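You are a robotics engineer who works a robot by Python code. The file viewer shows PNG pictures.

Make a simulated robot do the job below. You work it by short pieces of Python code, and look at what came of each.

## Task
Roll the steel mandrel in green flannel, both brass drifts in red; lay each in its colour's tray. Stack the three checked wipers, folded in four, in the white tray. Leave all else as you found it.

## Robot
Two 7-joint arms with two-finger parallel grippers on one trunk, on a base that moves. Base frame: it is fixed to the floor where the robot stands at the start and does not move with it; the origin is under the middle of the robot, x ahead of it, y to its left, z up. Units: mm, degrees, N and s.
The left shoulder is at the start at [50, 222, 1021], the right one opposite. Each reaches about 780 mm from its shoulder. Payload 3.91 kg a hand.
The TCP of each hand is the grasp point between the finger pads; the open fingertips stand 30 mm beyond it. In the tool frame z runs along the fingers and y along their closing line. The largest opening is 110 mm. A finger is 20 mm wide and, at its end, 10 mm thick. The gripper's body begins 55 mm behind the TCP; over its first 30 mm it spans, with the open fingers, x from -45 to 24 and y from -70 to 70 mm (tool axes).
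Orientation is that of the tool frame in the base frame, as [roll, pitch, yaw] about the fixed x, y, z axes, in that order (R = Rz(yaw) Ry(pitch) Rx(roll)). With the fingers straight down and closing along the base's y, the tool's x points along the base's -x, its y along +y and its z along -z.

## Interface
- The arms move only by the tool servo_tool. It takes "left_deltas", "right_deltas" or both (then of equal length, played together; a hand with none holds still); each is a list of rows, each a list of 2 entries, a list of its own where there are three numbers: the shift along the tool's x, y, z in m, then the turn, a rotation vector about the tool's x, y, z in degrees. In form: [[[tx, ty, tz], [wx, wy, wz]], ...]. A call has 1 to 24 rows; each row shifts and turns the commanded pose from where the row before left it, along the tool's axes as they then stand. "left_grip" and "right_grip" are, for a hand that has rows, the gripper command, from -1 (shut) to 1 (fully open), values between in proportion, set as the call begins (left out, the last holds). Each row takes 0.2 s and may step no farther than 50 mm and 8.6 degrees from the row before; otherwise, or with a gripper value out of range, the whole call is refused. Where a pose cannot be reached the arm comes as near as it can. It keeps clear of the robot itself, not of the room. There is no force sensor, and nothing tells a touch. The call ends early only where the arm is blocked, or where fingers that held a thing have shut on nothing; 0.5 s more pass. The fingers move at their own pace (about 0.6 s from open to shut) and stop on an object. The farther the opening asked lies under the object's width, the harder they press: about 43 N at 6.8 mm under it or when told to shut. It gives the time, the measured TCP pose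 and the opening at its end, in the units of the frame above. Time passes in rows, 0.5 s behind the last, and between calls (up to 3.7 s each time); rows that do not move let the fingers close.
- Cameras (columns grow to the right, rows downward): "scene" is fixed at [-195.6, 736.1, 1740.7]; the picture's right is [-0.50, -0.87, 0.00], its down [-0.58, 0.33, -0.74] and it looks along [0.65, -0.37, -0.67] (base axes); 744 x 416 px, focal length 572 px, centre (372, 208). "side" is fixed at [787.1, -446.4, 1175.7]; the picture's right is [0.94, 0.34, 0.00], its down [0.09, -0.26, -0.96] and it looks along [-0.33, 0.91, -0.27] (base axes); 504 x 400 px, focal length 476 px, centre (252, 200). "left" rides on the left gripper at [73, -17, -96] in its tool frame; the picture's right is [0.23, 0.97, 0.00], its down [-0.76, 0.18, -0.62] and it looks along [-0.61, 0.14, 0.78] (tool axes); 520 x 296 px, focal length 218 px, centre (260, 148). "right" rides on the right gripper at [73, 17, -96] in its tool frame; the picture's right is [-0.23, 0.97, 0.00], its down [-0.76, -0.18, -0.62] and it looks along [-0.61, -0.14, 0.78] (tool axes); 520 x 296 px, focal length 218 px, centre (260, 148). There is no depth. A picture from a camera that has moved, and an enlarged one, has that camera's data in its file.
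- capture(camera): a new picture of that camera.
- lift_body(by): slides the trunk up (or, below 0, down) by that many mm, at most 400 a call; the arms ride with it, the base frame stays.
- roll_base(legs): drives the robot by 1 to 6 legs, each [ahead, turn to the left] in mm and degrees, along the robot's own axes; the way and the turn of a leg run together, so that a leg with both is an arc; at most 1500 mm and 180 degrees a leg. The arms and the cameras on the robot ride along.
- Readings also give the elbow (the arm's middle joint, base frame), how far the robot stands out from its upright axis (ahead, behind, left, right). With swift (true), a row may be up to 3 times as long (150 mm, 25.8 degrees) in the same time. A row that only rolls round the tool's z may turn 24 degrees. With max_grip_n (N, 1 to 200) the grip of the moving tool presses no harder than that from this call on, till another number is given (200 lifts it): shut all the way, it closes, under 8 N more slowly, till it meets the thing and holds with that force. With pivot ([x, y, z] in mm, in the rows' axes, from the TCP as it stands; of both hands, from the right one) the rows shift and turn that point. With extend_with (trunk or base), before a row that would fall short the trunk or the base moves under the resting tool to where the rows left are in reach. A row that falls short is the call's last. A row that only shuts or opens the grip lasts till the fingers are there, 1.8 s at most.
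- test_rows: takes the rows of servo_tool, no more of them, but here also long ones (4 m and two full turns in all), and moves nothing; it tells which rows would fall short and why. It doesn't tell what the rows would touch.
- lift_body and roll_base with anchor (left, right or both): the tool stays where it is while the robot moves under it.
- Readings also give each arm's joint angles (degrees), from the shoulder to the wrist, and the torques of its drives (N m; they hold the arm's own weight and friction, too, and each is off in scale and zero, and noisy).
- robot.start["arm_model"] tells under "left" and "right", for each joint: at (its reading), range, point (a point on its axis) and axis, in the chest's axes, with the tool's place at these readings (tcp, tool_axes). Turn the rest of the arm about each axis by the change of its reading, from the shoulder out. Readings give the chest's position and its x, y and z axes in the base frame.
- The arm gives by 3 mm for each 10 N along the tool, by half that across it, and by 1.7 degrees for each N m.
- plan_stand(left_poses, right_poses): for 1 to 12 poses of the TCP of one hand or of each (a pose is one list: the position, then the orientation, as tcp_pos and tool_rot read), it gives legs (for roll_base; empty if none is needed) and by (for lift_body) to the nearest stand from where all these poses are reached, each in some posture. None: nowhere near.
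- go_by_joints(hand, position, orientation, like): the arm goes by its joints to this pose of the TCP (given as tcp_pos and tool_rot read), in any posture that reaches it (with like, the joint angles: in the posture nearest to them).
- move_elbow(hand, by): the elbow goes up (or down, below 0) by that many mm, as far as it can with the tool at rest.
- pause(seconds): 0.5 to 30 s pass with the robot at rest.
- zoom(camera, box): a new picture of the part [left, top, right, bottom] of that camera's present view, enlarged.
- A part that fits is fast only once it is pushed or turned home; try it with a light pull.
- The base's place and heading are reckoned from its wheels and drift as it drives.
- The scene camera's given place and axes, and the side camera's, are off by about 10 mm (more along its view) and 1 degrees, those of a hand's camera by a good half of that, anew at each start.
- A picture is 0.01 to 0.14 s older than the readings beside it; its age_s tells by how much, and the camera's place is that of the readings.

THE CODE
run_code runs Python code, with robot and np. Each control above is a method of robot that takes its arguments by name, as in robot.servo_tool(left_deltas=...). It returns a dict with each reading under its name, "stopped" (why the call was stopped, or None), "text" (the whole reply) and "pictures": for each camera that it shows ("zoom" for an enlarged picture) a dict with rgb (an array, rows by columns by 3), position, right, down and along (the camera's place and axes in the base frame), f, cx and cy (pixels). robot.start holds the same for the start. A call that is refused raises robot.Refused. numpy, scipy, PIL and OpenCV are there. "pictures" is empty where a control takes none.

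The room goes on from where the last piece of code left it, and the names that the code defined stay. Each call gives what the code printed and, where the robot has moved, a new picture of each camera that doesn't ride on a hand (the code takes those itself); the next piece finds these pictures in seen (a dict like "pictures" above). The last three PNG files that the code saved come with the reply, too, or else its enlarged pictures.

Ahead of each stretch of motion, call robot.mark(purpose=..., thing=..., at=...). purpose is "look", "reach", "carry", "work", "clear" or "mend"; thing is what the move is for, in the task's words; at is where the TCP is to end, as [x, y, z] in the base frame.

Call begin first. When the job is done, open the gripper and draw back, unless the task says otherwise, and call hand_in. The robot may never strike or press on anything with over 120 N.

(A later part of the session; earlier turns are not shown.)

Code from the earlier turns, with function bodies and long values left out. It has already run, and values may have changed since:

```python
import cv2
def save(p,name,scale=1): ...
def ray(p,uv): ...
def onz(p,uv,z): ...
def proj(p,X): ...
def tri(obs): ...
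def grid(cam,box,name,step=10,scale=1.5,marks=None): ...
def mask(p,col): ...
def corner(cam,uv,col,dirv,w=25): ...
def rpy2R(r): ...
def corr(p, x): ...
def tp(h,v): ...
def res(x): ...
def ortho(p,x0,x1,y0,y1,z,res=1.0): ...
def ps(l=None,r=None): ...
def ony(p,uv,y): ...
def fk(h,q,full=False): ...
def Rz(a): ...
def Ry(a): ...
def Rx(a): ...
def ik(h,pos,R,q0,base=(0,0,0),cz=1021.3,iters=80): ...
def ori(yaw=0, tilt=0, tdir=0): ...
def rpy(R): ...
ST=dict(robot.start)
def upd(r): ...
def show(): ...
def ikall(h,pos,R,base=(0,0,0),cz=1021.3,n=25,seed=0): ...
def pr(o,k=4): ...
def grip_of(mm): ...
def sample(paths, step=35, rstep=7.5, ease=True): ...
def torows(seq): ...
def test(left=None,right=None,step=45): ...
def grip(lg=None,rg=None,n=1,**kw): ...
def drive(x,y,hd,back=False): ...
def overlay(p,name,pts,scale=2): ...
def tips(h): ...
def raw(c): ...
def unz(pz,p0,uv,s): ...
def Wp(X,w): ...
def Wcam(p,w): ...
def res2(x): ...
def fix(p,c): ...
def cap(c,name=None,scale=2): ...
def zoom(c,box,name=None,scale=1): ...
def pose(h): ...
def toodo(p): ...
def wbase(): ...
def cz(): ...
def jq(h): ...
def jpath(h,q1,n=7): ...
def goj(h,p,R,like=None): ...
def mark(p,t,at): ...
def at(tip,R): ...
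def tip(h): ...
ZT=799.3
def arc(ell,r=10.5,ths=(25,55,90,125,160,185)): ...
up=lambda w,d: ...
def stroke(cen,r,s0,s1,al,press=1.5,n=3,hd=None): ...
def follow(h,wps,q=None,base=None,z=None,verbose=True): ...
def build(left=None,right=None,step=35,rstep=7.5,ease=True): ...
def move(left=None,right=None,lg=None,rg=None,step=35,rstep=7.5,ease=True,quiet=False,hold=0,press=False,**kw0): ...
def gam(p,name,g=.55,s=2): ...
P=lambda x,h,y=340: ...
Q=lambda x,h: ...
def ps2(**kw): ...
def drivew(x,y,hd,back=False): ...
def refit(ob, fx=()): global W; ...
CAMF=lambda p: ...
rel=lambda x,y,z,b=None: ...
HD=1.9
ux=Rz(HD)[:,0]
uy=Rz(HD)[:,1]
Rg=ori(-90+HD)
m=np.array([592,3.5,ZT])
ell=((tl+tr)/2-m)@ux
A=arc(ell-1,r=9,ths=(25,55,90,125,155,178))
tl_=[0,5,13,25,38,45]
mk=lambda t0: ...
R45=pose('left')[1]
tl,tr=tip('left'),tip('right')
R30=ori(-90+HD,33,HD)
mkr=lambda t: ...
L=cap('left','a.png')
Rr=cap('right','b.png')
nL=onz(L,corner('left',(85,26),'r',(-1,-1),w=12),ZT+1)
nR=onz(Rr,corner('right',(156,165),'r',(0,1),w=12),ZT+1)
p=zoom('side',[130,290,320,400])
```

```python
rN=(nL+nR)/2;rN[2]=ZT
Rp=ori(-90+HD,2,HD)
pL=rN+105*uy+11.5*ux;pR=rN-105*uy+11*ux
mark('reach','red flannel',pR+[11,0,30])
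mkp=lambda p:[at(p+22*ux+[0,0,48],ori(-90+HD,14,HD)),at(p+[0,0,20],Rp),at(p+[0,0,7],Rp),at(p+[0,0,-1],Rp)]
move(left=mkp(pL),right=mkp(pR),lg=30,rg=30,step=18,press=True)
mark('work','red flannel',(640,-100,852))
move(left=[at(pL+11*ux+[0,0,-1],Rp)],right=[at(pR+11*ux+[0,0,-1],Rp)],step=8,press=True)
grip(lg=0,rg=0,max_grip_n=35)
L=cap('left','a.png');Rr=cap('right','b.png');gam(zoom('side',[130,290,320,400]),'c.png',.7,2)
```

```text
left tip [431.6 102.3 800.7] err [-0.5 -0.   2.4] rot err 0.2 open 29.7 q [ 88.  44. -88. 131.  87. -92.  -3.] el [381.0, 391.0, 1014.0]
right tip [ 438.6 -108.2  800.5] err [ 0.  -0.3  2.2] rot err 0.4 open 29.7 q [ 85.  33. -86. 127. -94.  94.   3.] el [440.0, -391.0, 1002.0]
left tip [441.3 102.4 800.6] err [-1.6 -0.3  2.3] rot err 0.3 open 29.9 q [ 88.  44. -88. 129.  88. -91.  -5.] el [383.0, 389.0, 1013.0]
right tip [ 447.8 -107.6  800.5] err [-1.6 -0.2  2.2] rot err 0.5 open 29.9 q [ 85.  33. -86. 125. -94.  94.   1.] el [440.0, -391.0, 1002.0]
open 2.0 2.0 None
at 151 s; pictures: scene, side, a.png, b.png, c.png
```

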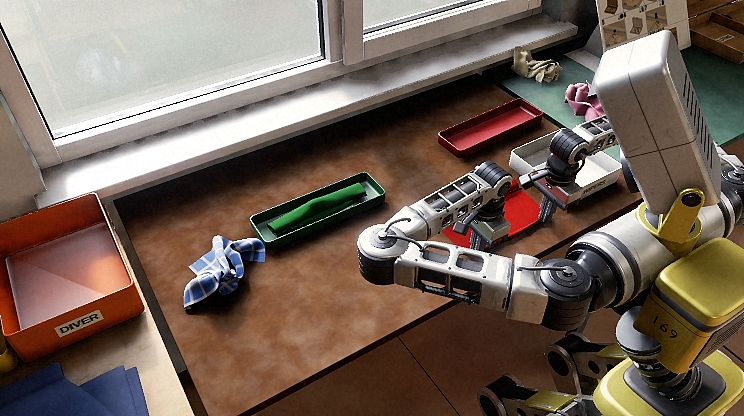

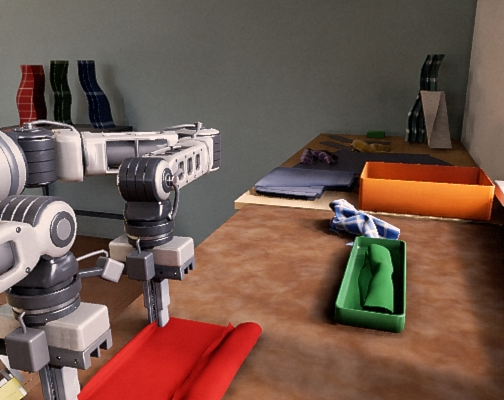

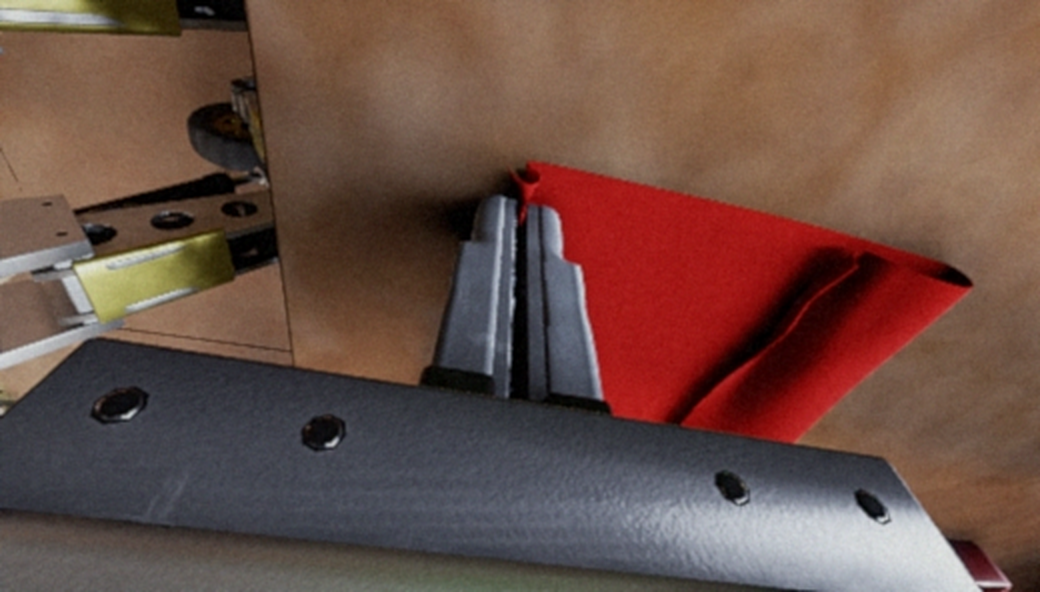

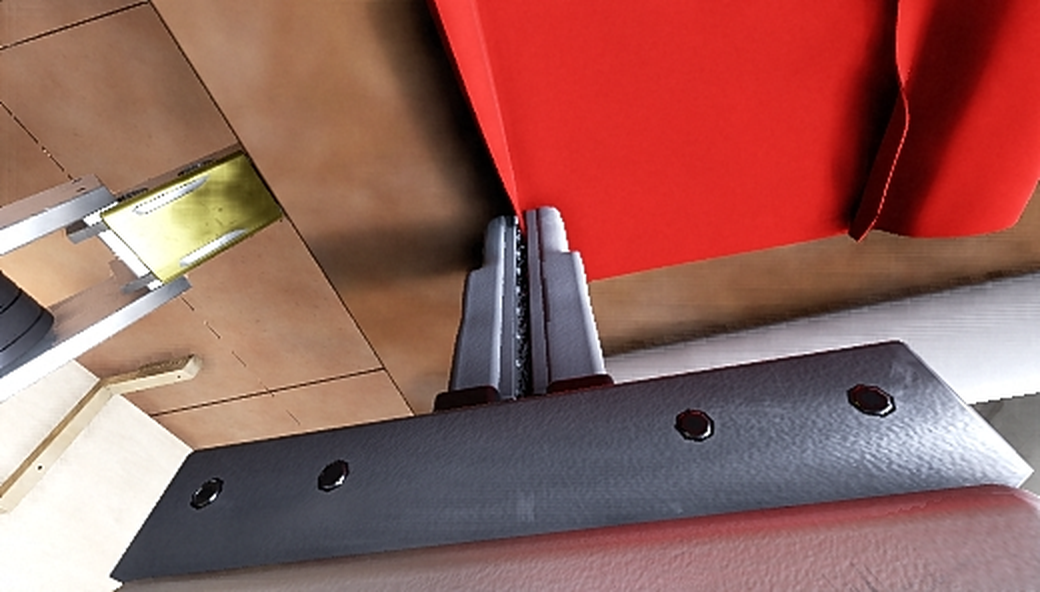

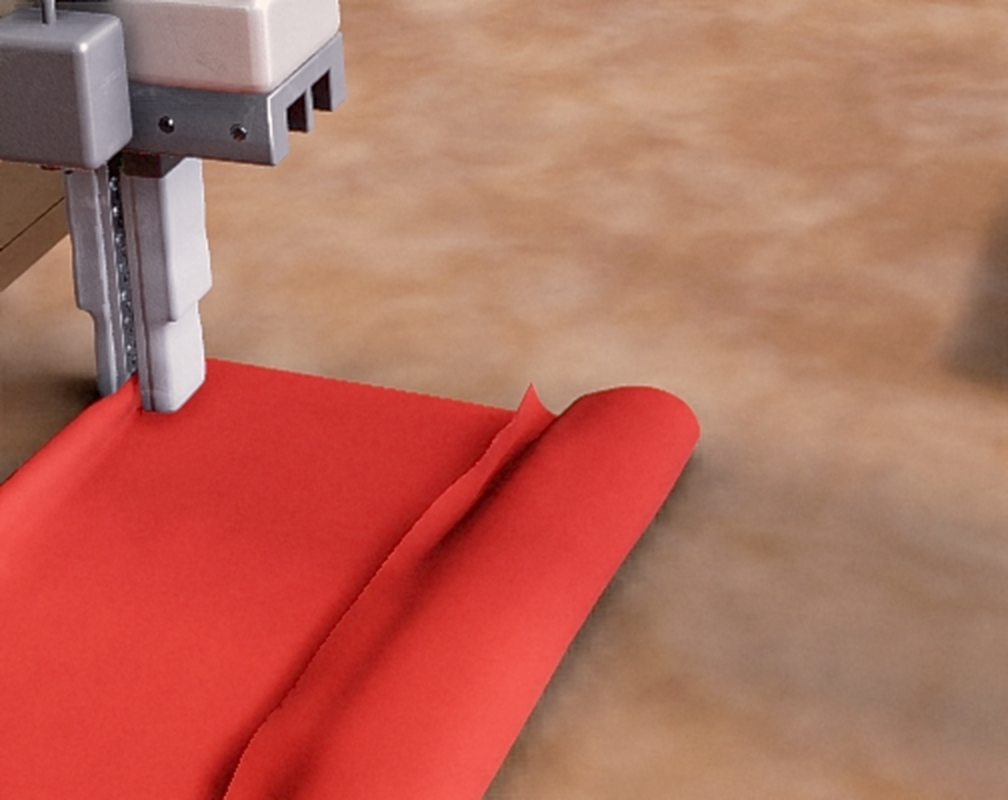

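```python
m=np.array([562,1,ZT]);tl,tr=tip('left'),tip('right');ell=-((tl+tr)/2-m)@ux;print(ell)
A=arc(ell-2,r=10,ths=(15,35,60,90,120,145));print(np.array(A))
tl_=[2,2,1,0,-3,-6]
tl0,tr0=tl.copy(),tr.copy()
mk=lambda t0:[at(m-a*ux+((t0-m)@uy)*uy+[0,0,b],ori(-90+HD,t,HD)) for (a,b),t in zip(A,tl_)]
move(mk(tl),mk(tr),step=26)
L=cap('left','a.png');Rr=cap('right','b.png');gam(zoom('scene',[400,150,570,280]),'c.png',.7,2)
```

```text
115.0588562877148
[[109.3  28.9]
 [ 93.3  63.2]
 [ 60.   93.8]
 [ 10.  107.4]
 [-37.4  94.8]
 [-66.1  68.5]]
left tip [624.4 108.9 866.6] err [-0.   0.3 -1.3] rot err 0.5 open 2.0 q [  94.   24.  -84.   71.   96. -103.  -42.] el [436.0, 302.0, 1042.0]
right tip [ 632.  -101.2  867.5] err [ 0.5  0.4 -0.4] rot err 0.4 open 2.0 q [ 95.  17. -85.  67. -83. 102. -39.] el [468.0, -310.0, 1047.0]
at 154 s; pictures: scene, side, a.png, b.png, c.png
```

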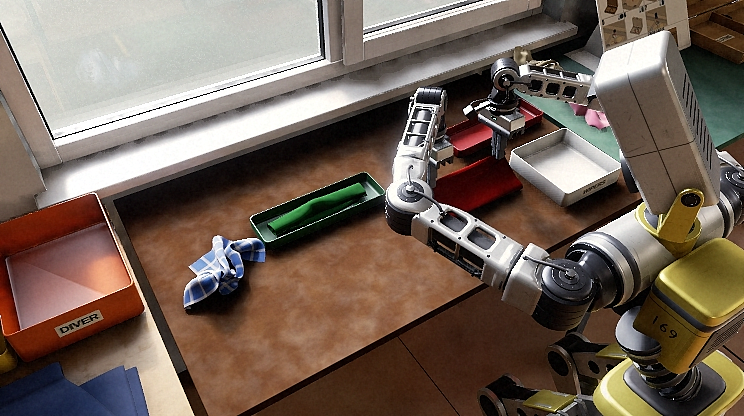

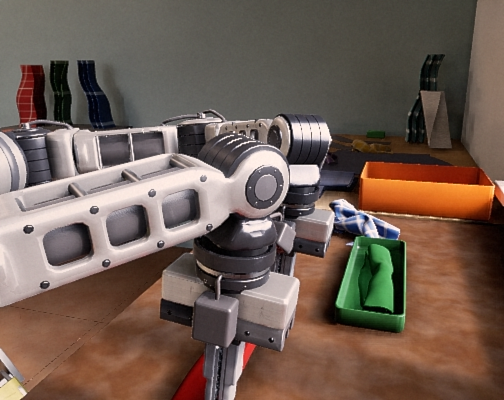

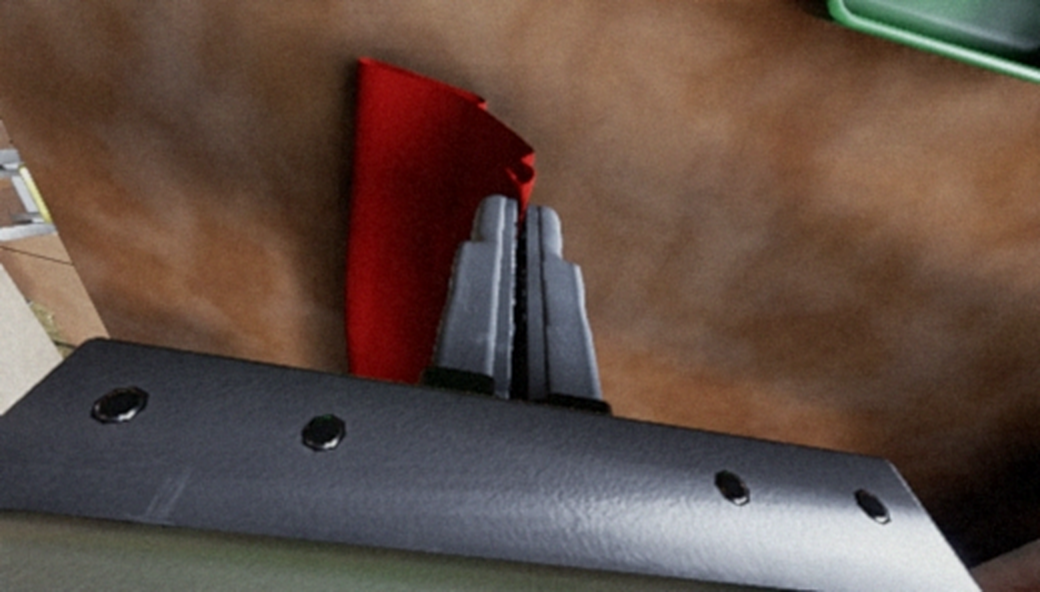

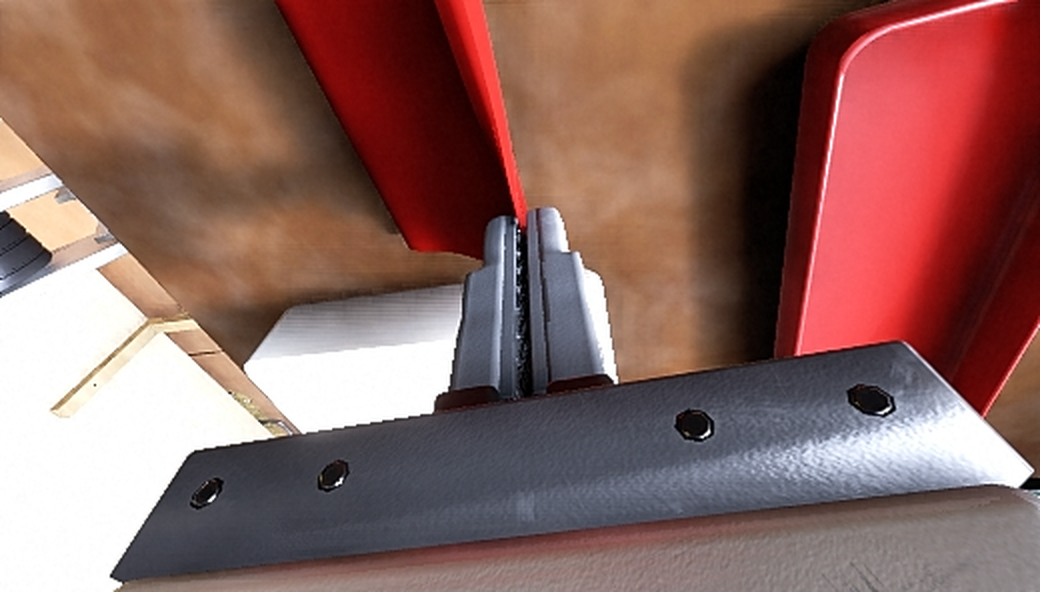

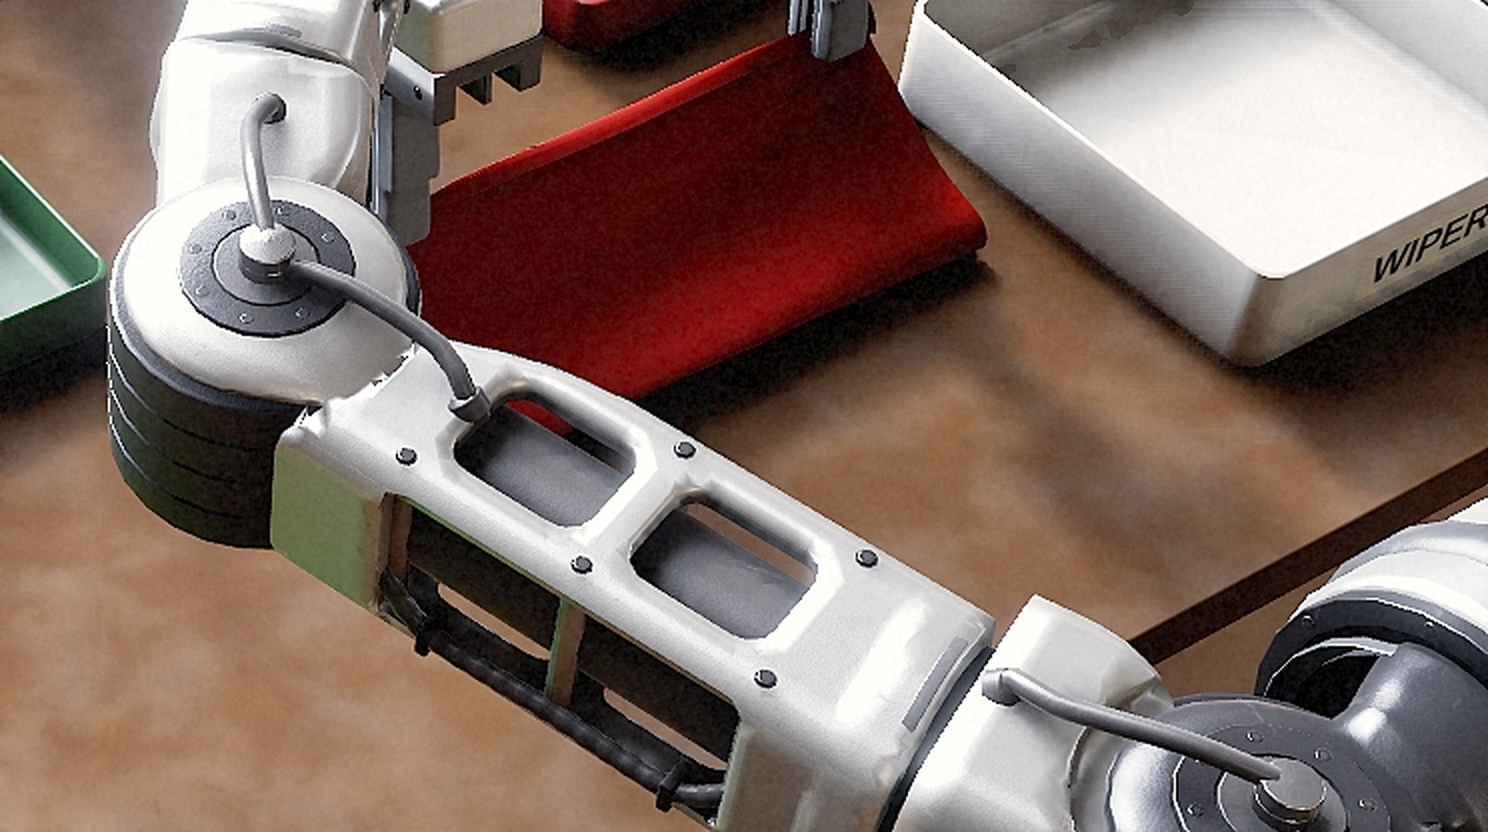

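```python
p=zoom('left',[160,15,280,85]);gam(p,'a.png',.45,2)
print('nose',onz(L,(179.5,30),ZT+12),onz(L,(174,150),ZT+12),onz(Rr,(205,122),ZT+12),onz(Rr,(140,2),ZT+12),'rear',onz(L,(243,52),ZT+9))
gam(zoom('side',[160,320,280,400]),'b.png',.6,2)
```

```text
nose [550.8 129.5 811.3] [549.    6.8 811.3] [ 562.1 -131.2  811.3] [551.  -25.9 811.3] rear [600.6 127.3 808.3]
at 154 s; pictures: a.png, b.png
```

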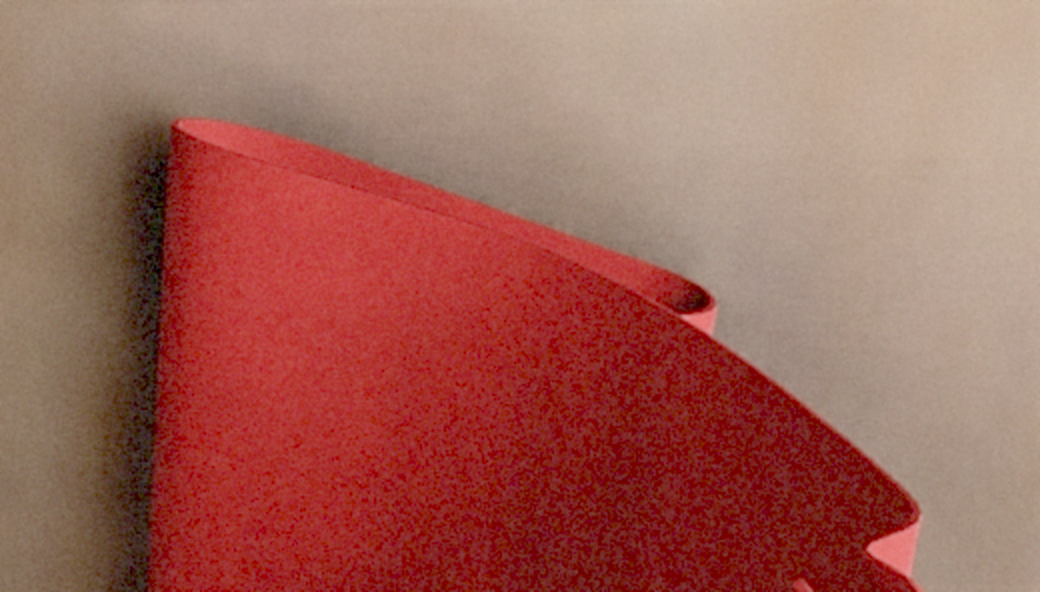

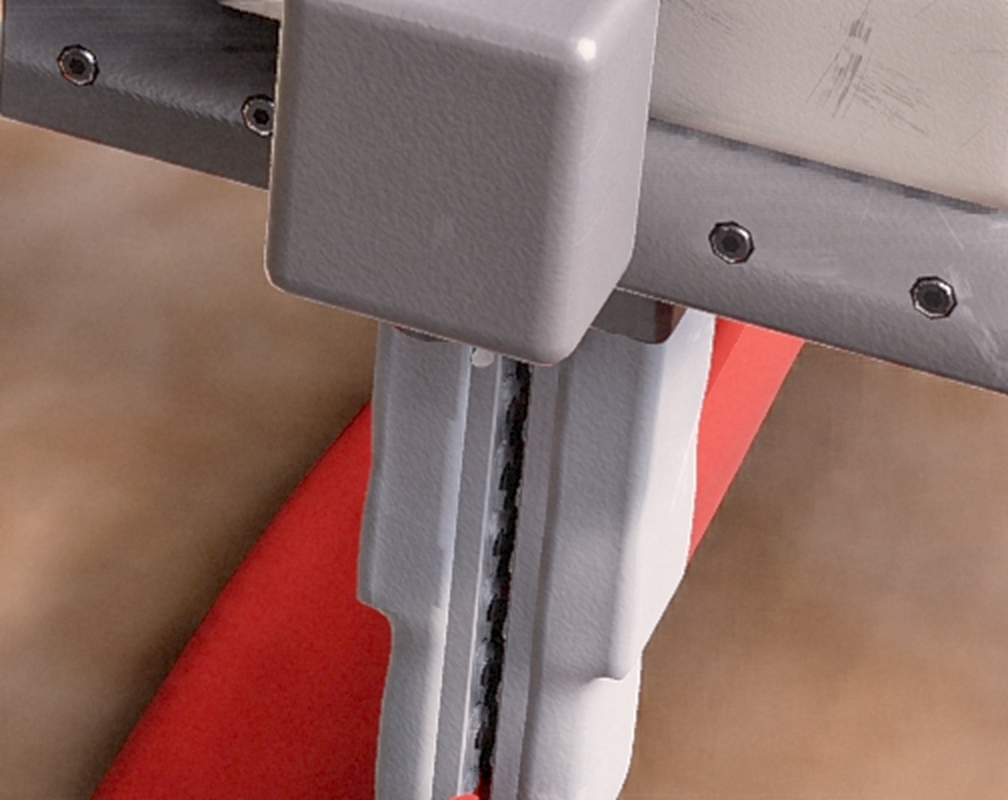

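```python
tl,tr=tip('left'),tip('right');Rn=ori(-90+HD,-6,HD);dv=17*ux+np.array([0,0,1.5])
move([at(tl+dv,Rn)],[at(tr+dv,Rn)],step=7)
L=cap('left');Rr=cap('right','b.png');p=zoom('left',[140,5,280,85]);gam(p,'a.png',.45,2)
def extent(p,z,row=None):
    m_=cv2.medianBlur(mask(p,'r').astype(np.uint8),3);return m_
gam(zoom('scene',[400,150,570,280]),'c.png',.7,2)
```

```text
left tip [641.3 109.3 868.7] err [-0.2 -0.2  0.6] rot err 0.1 open 2.0 q [  95.   21.  -86.   65.   96. -102.  -45.] el [440.0, 290.0, 1047.0]
right tip [ 649.1 -101.1  869.3] err [ 0.1 -0.5  0.3] rot err 0.1 open 2.0 q [ 95.  14. -85.  61. -84. 102. -43.] el [469.0, -298.0, 1049.0]
at 155 s; pictures: scene, side, b.png, a.png, c.png
```

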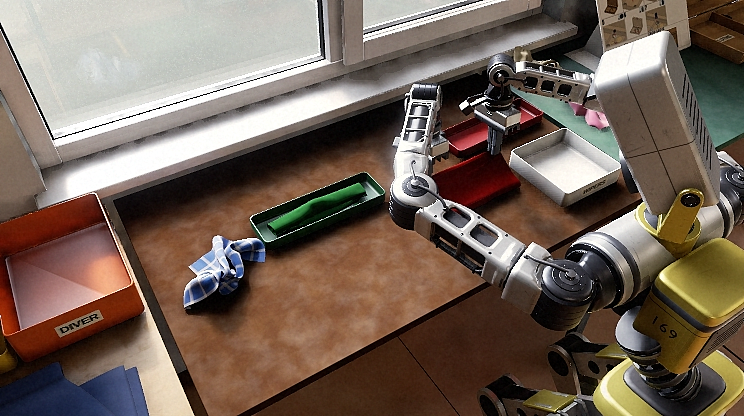

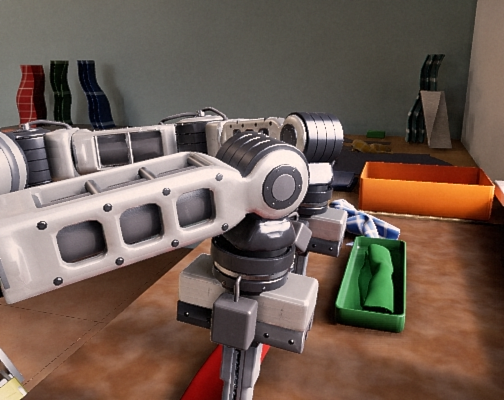

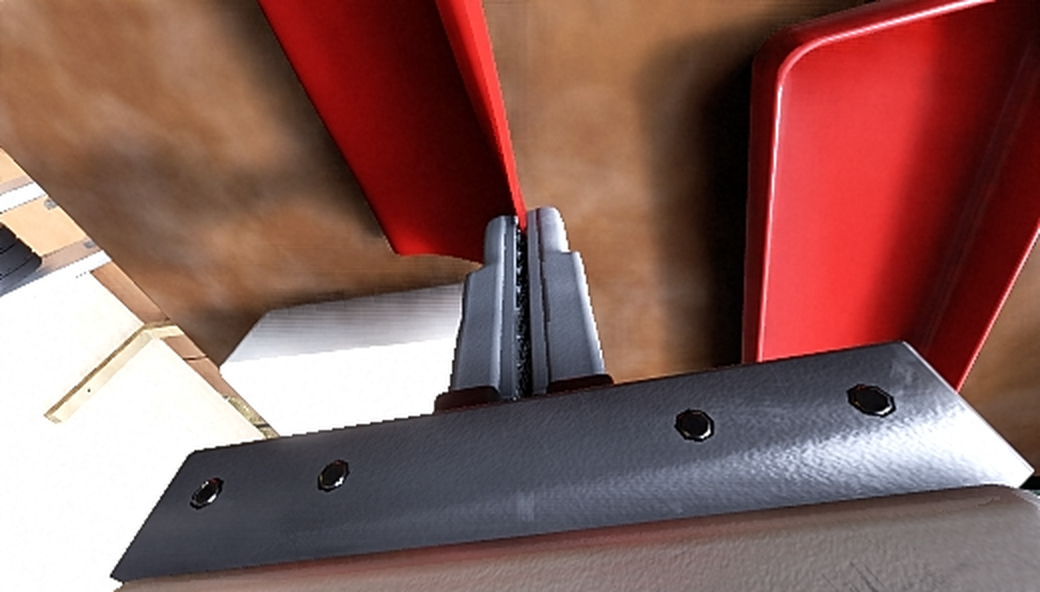

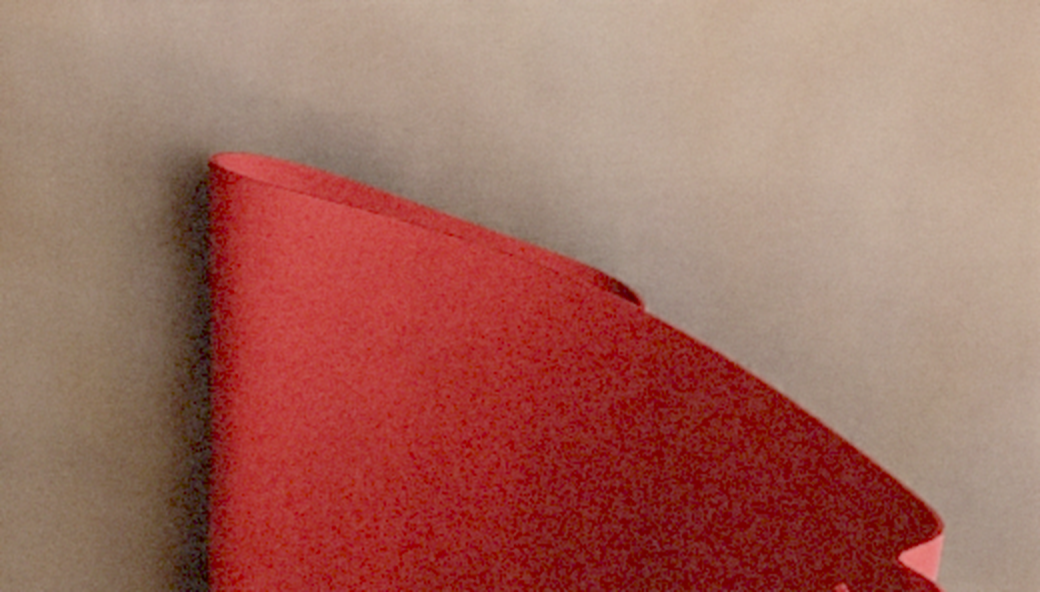

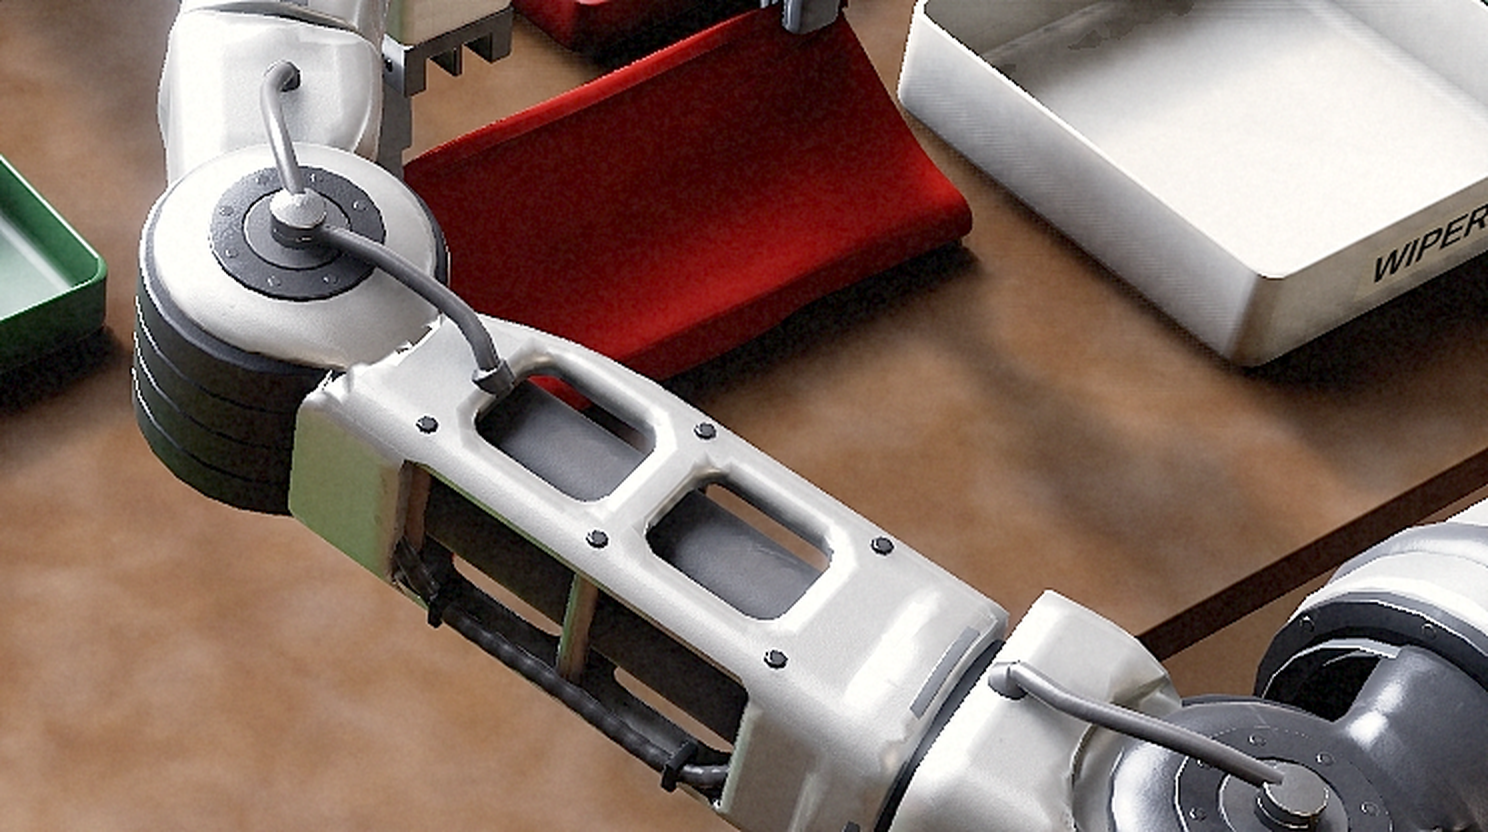

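```python
print('nose',onz(p,(208/2,163/2),ZT+12),onz(L,(168,150),ZT+12),onz(Rr,(130,2),ZT+12),'rear',onz(p,(644/2,305/2),ZT+9))
tl,tr=tip('left'),tip('right');Rn2=ori(-90+HD,-10,HD)
mkd=lambda t:[at(t+11*ux+[0,0,-26],Rn),at(t+15*ux+[0,0,-52],Rn2)]
move(mkd(tl),mkd(tr),step=16)
tl,tr=tip('left'),tip('right')
mark('clear','red flannel',tr+[10,0,65])
mku=lambda t:[at(t+6*ux+[0,0,3],Rn2),at(t+13*ux+[0,0,14],Rn),at(t+12*ux+[0,0,38],Rg)]
move(mku(tl),mku(tr),lg=18,rg=18,step=12,max_grip_n=200,quiet=True)
bc=np.array([581,2,ZT])
mark('reach','red flannel roll',bc+[0,0,33])
move(left=[at(tl-40*ux+80*uy+[0,0,90],Rg),((520,260,965),Rg)],right=[at(tr-25*ux+40*uy+[0,0,50],Rg),at(bc+[0,0,55],Rg)],rg=58,step=38)
Rr=cap('right');ortho(Rr,520,720,-150,60,ZT+12,.3).save('a.png');gam(zoom('side',[130,290,320,400]),'b.png',.7,2);gam(zoom('scene',[400,150,570,280]),'c.png',.7,2)
```

```text
nose [558.7 128.6 811.3] [559.    2.3 811.3] [559.7 -23.6 811.3] rear [604.4 127.3 808.3]
left tip [656.2 110.  816.1] err [-0.1  0.1 -0.5] rot err 0.2 open 2.0 q [  90.   16.  -87.   54.   94. -100.  -52.] el [449.0, 265.0, 1021.0]
right tip [ 664.1 -100.5  817. ] err [-0.2 -0.  -0.2] rot err 0.4 open 2.0 q [ 90.   9. -87.  49. -85. 100. -50.] el [474.0, -272.0, 1023.0]
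left tip [519.6 258.8 934.8] err [-0.5 -1.1 -0.2] rot err 0.2 open 17.8 q [ 102.   60.  -79.  104.  102. -108.  -43.] el [316.0, 442.0, 1058.0]
right tip [581.1   2.2 853.6] err [ 0.1  0.2 -0.7] rot err 0.2 open 57.9 q [ 95.   7. -86.  76. -87.  96. -21.] el [473.0, -259.0, 1045.0]
at 160 s; pictures: scene, side, a.png, b.png, c.png
```

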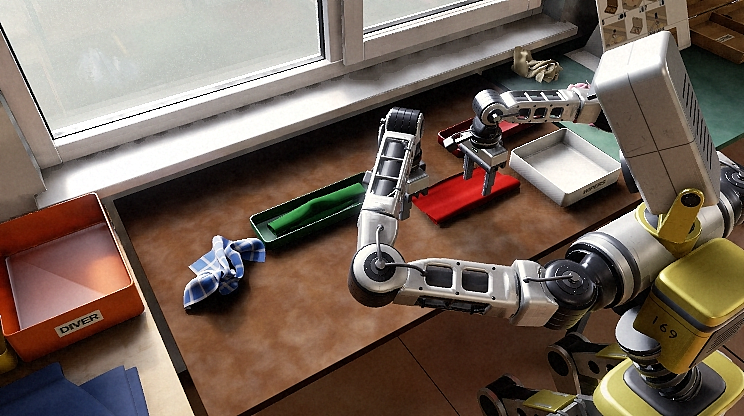

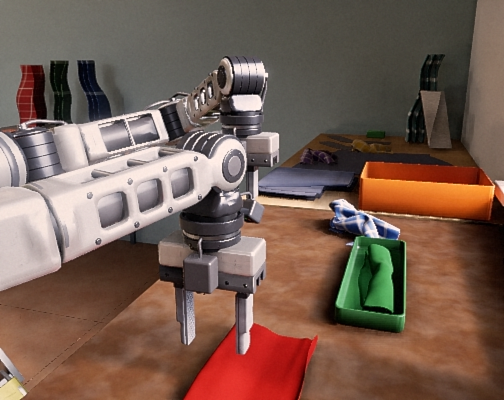

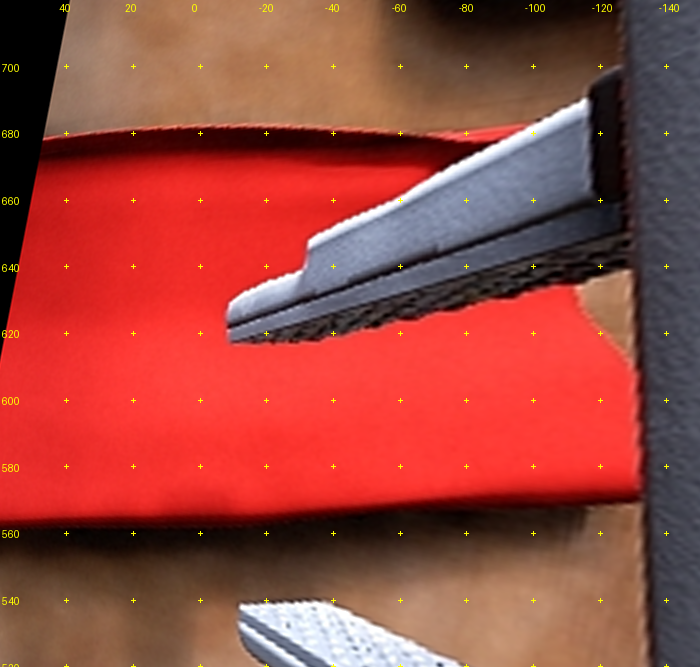

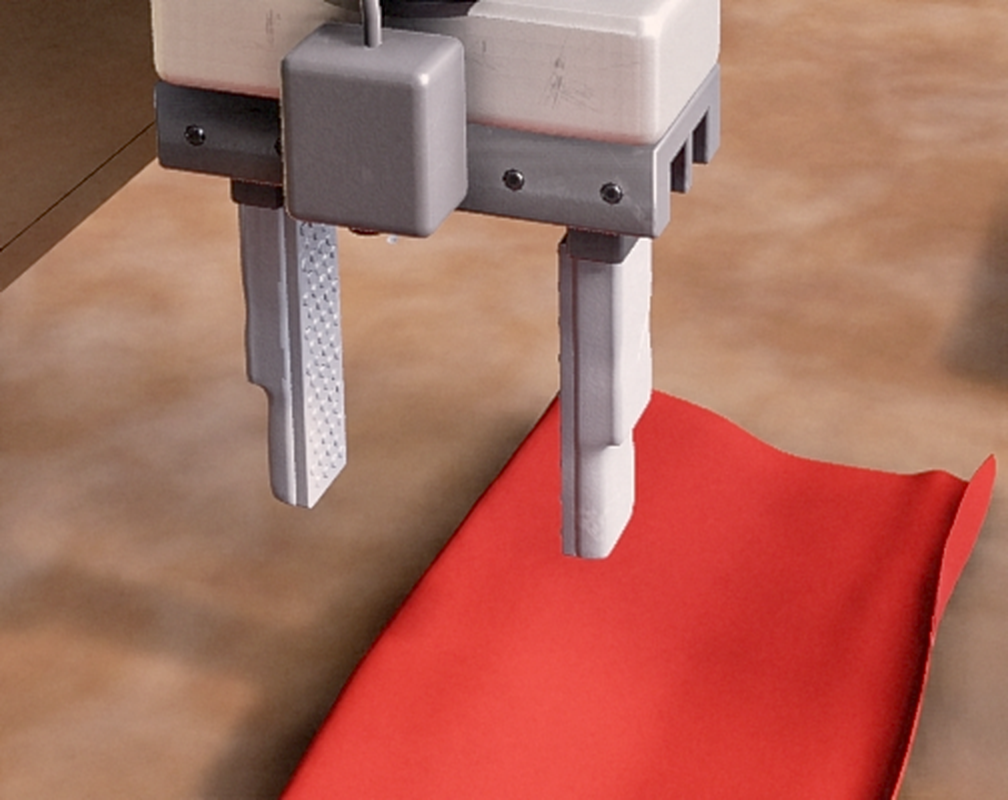

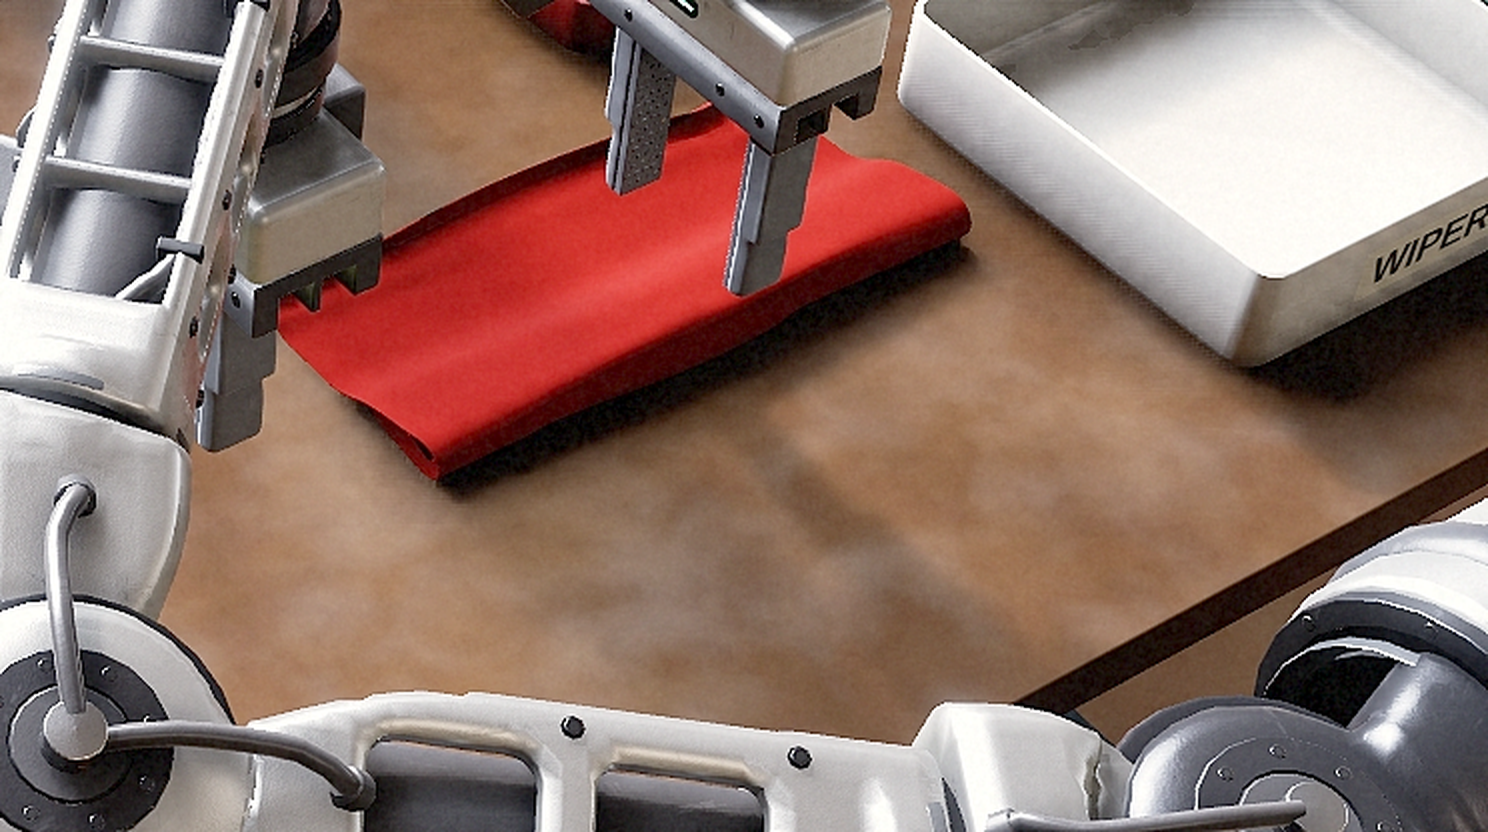

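```python
bc=np.array([586,1,ZT])
move(right=[at(bc+[0,0,26],Rg),at(bc+[0,0,2.8],Rg)],rg=60,step=14,press=True)
grip(rg=0,max_grip_n=20)
Rr=cap('right');gam(Rr,'a.png',.8,2);gam(zoom('side',[130,290,320,400]),'b.png',.7,2);gam(zoom('scene',[400,150,570,280]),'c.png',.7,2)
```

```text
right tip [586.2   0.8 802.3] err [ 0.2 -0.2  0.2] rot err 0.3 open 60.9 q [ 90.   7. -89.  76. -90.  91. -21.] el [474.0, -260.0, 1019.0]
open 17.8 34.1 None
at 163 s; pictures: scene, side, a.png, b.png, c.png
```

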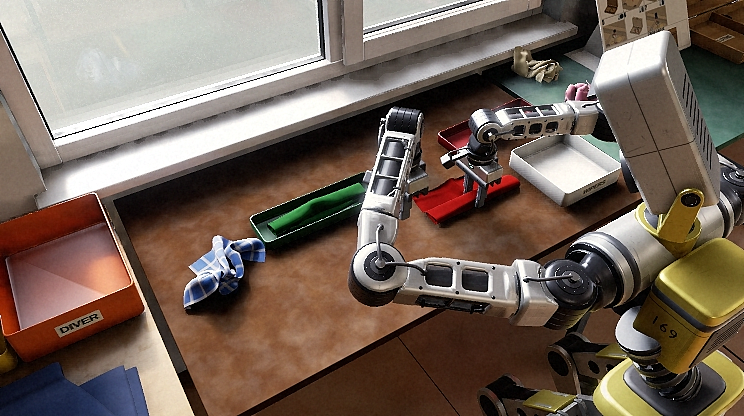

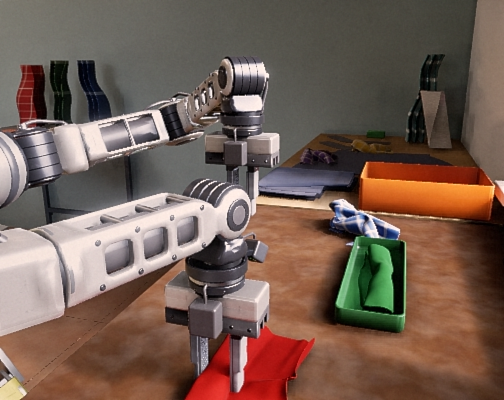

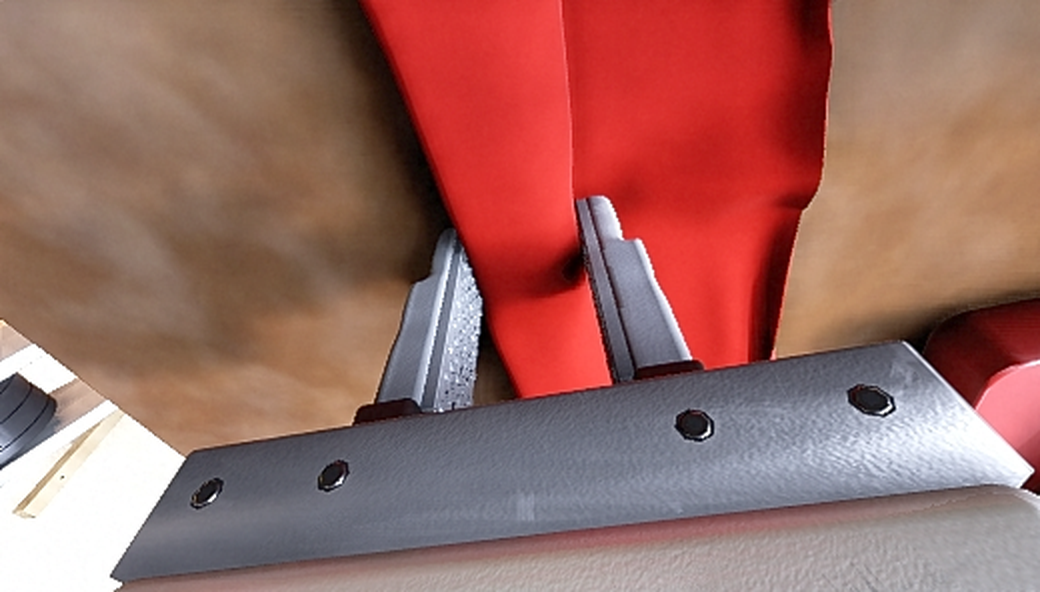

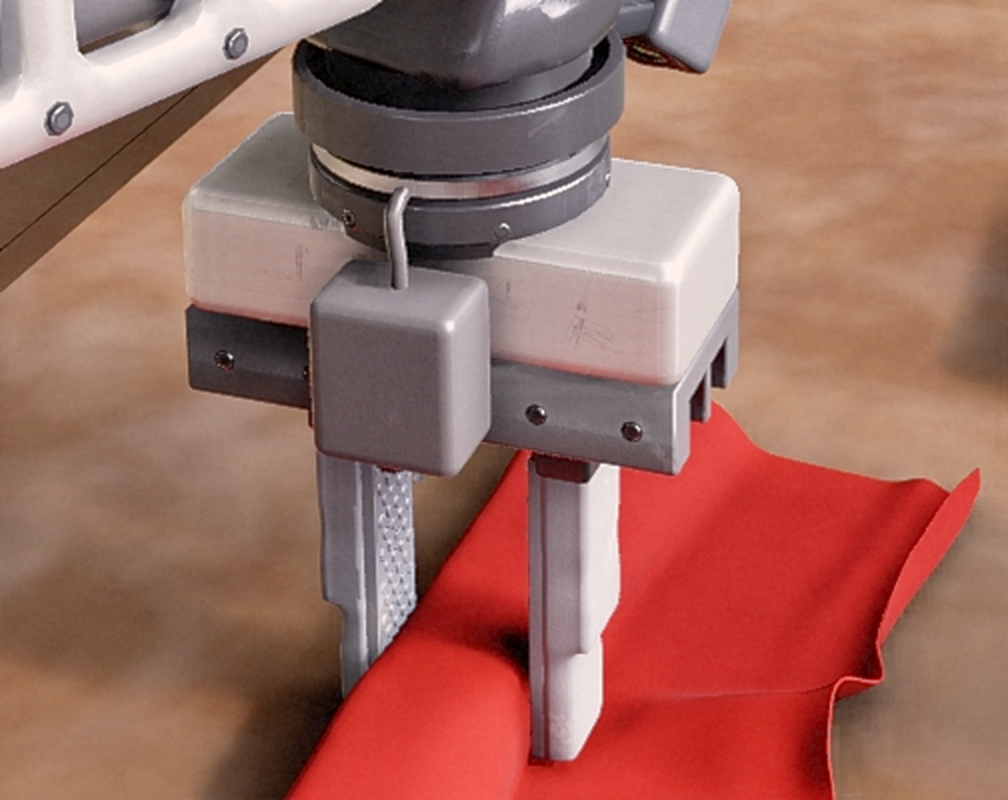

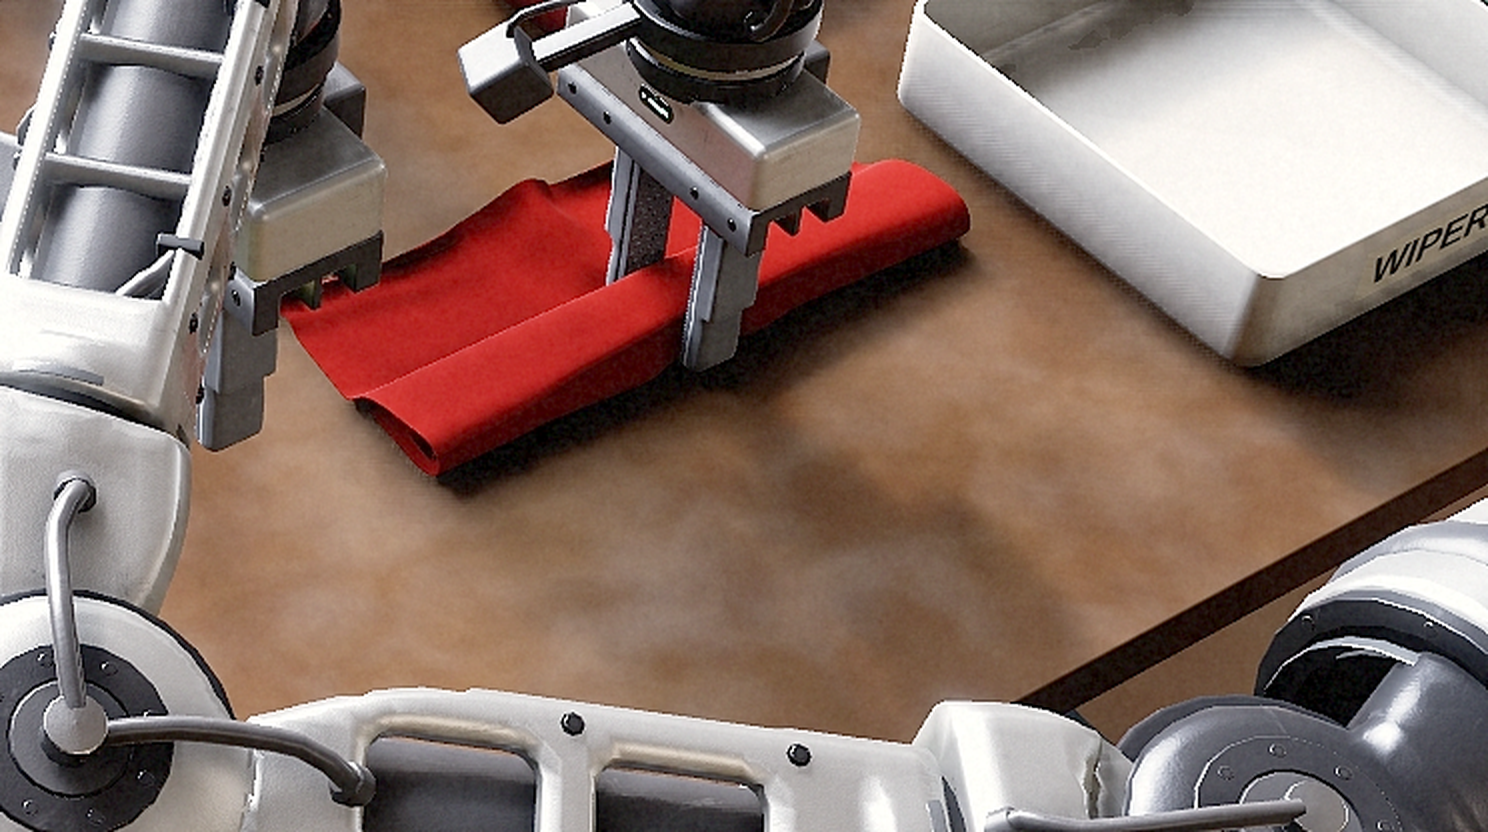

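```python
P=lambda x,h:np.array([x,1+(x-586)*np.tan(np.radians(HD)),ZT+h])
mark('work','red flannel roll',(625,2,834))
move(right=[at(P(583,25),Rg),at(P(555,68),Rg),at(P(520,92),Rg)],step=20)
Rr=cap('right');gam(Rr,'a.png',.8,2);gam(zoom('side',[100,280,300,400]),'b.png',.7,2);gam(zoom('scene',[400,150,570,280]),'c.png',.7,2)
```

```text
right tip [520.5  -1.8 892. ] err [ 0.6 -0.6  0.7] rot err 0.4 open 33.9 q [ 98.  10. -82.  90. -82.  99.  -8.] el [470.0, -277.0, 1064.0]
at 166 s; pictures: scene, side, a.png, b.png, c.png
```

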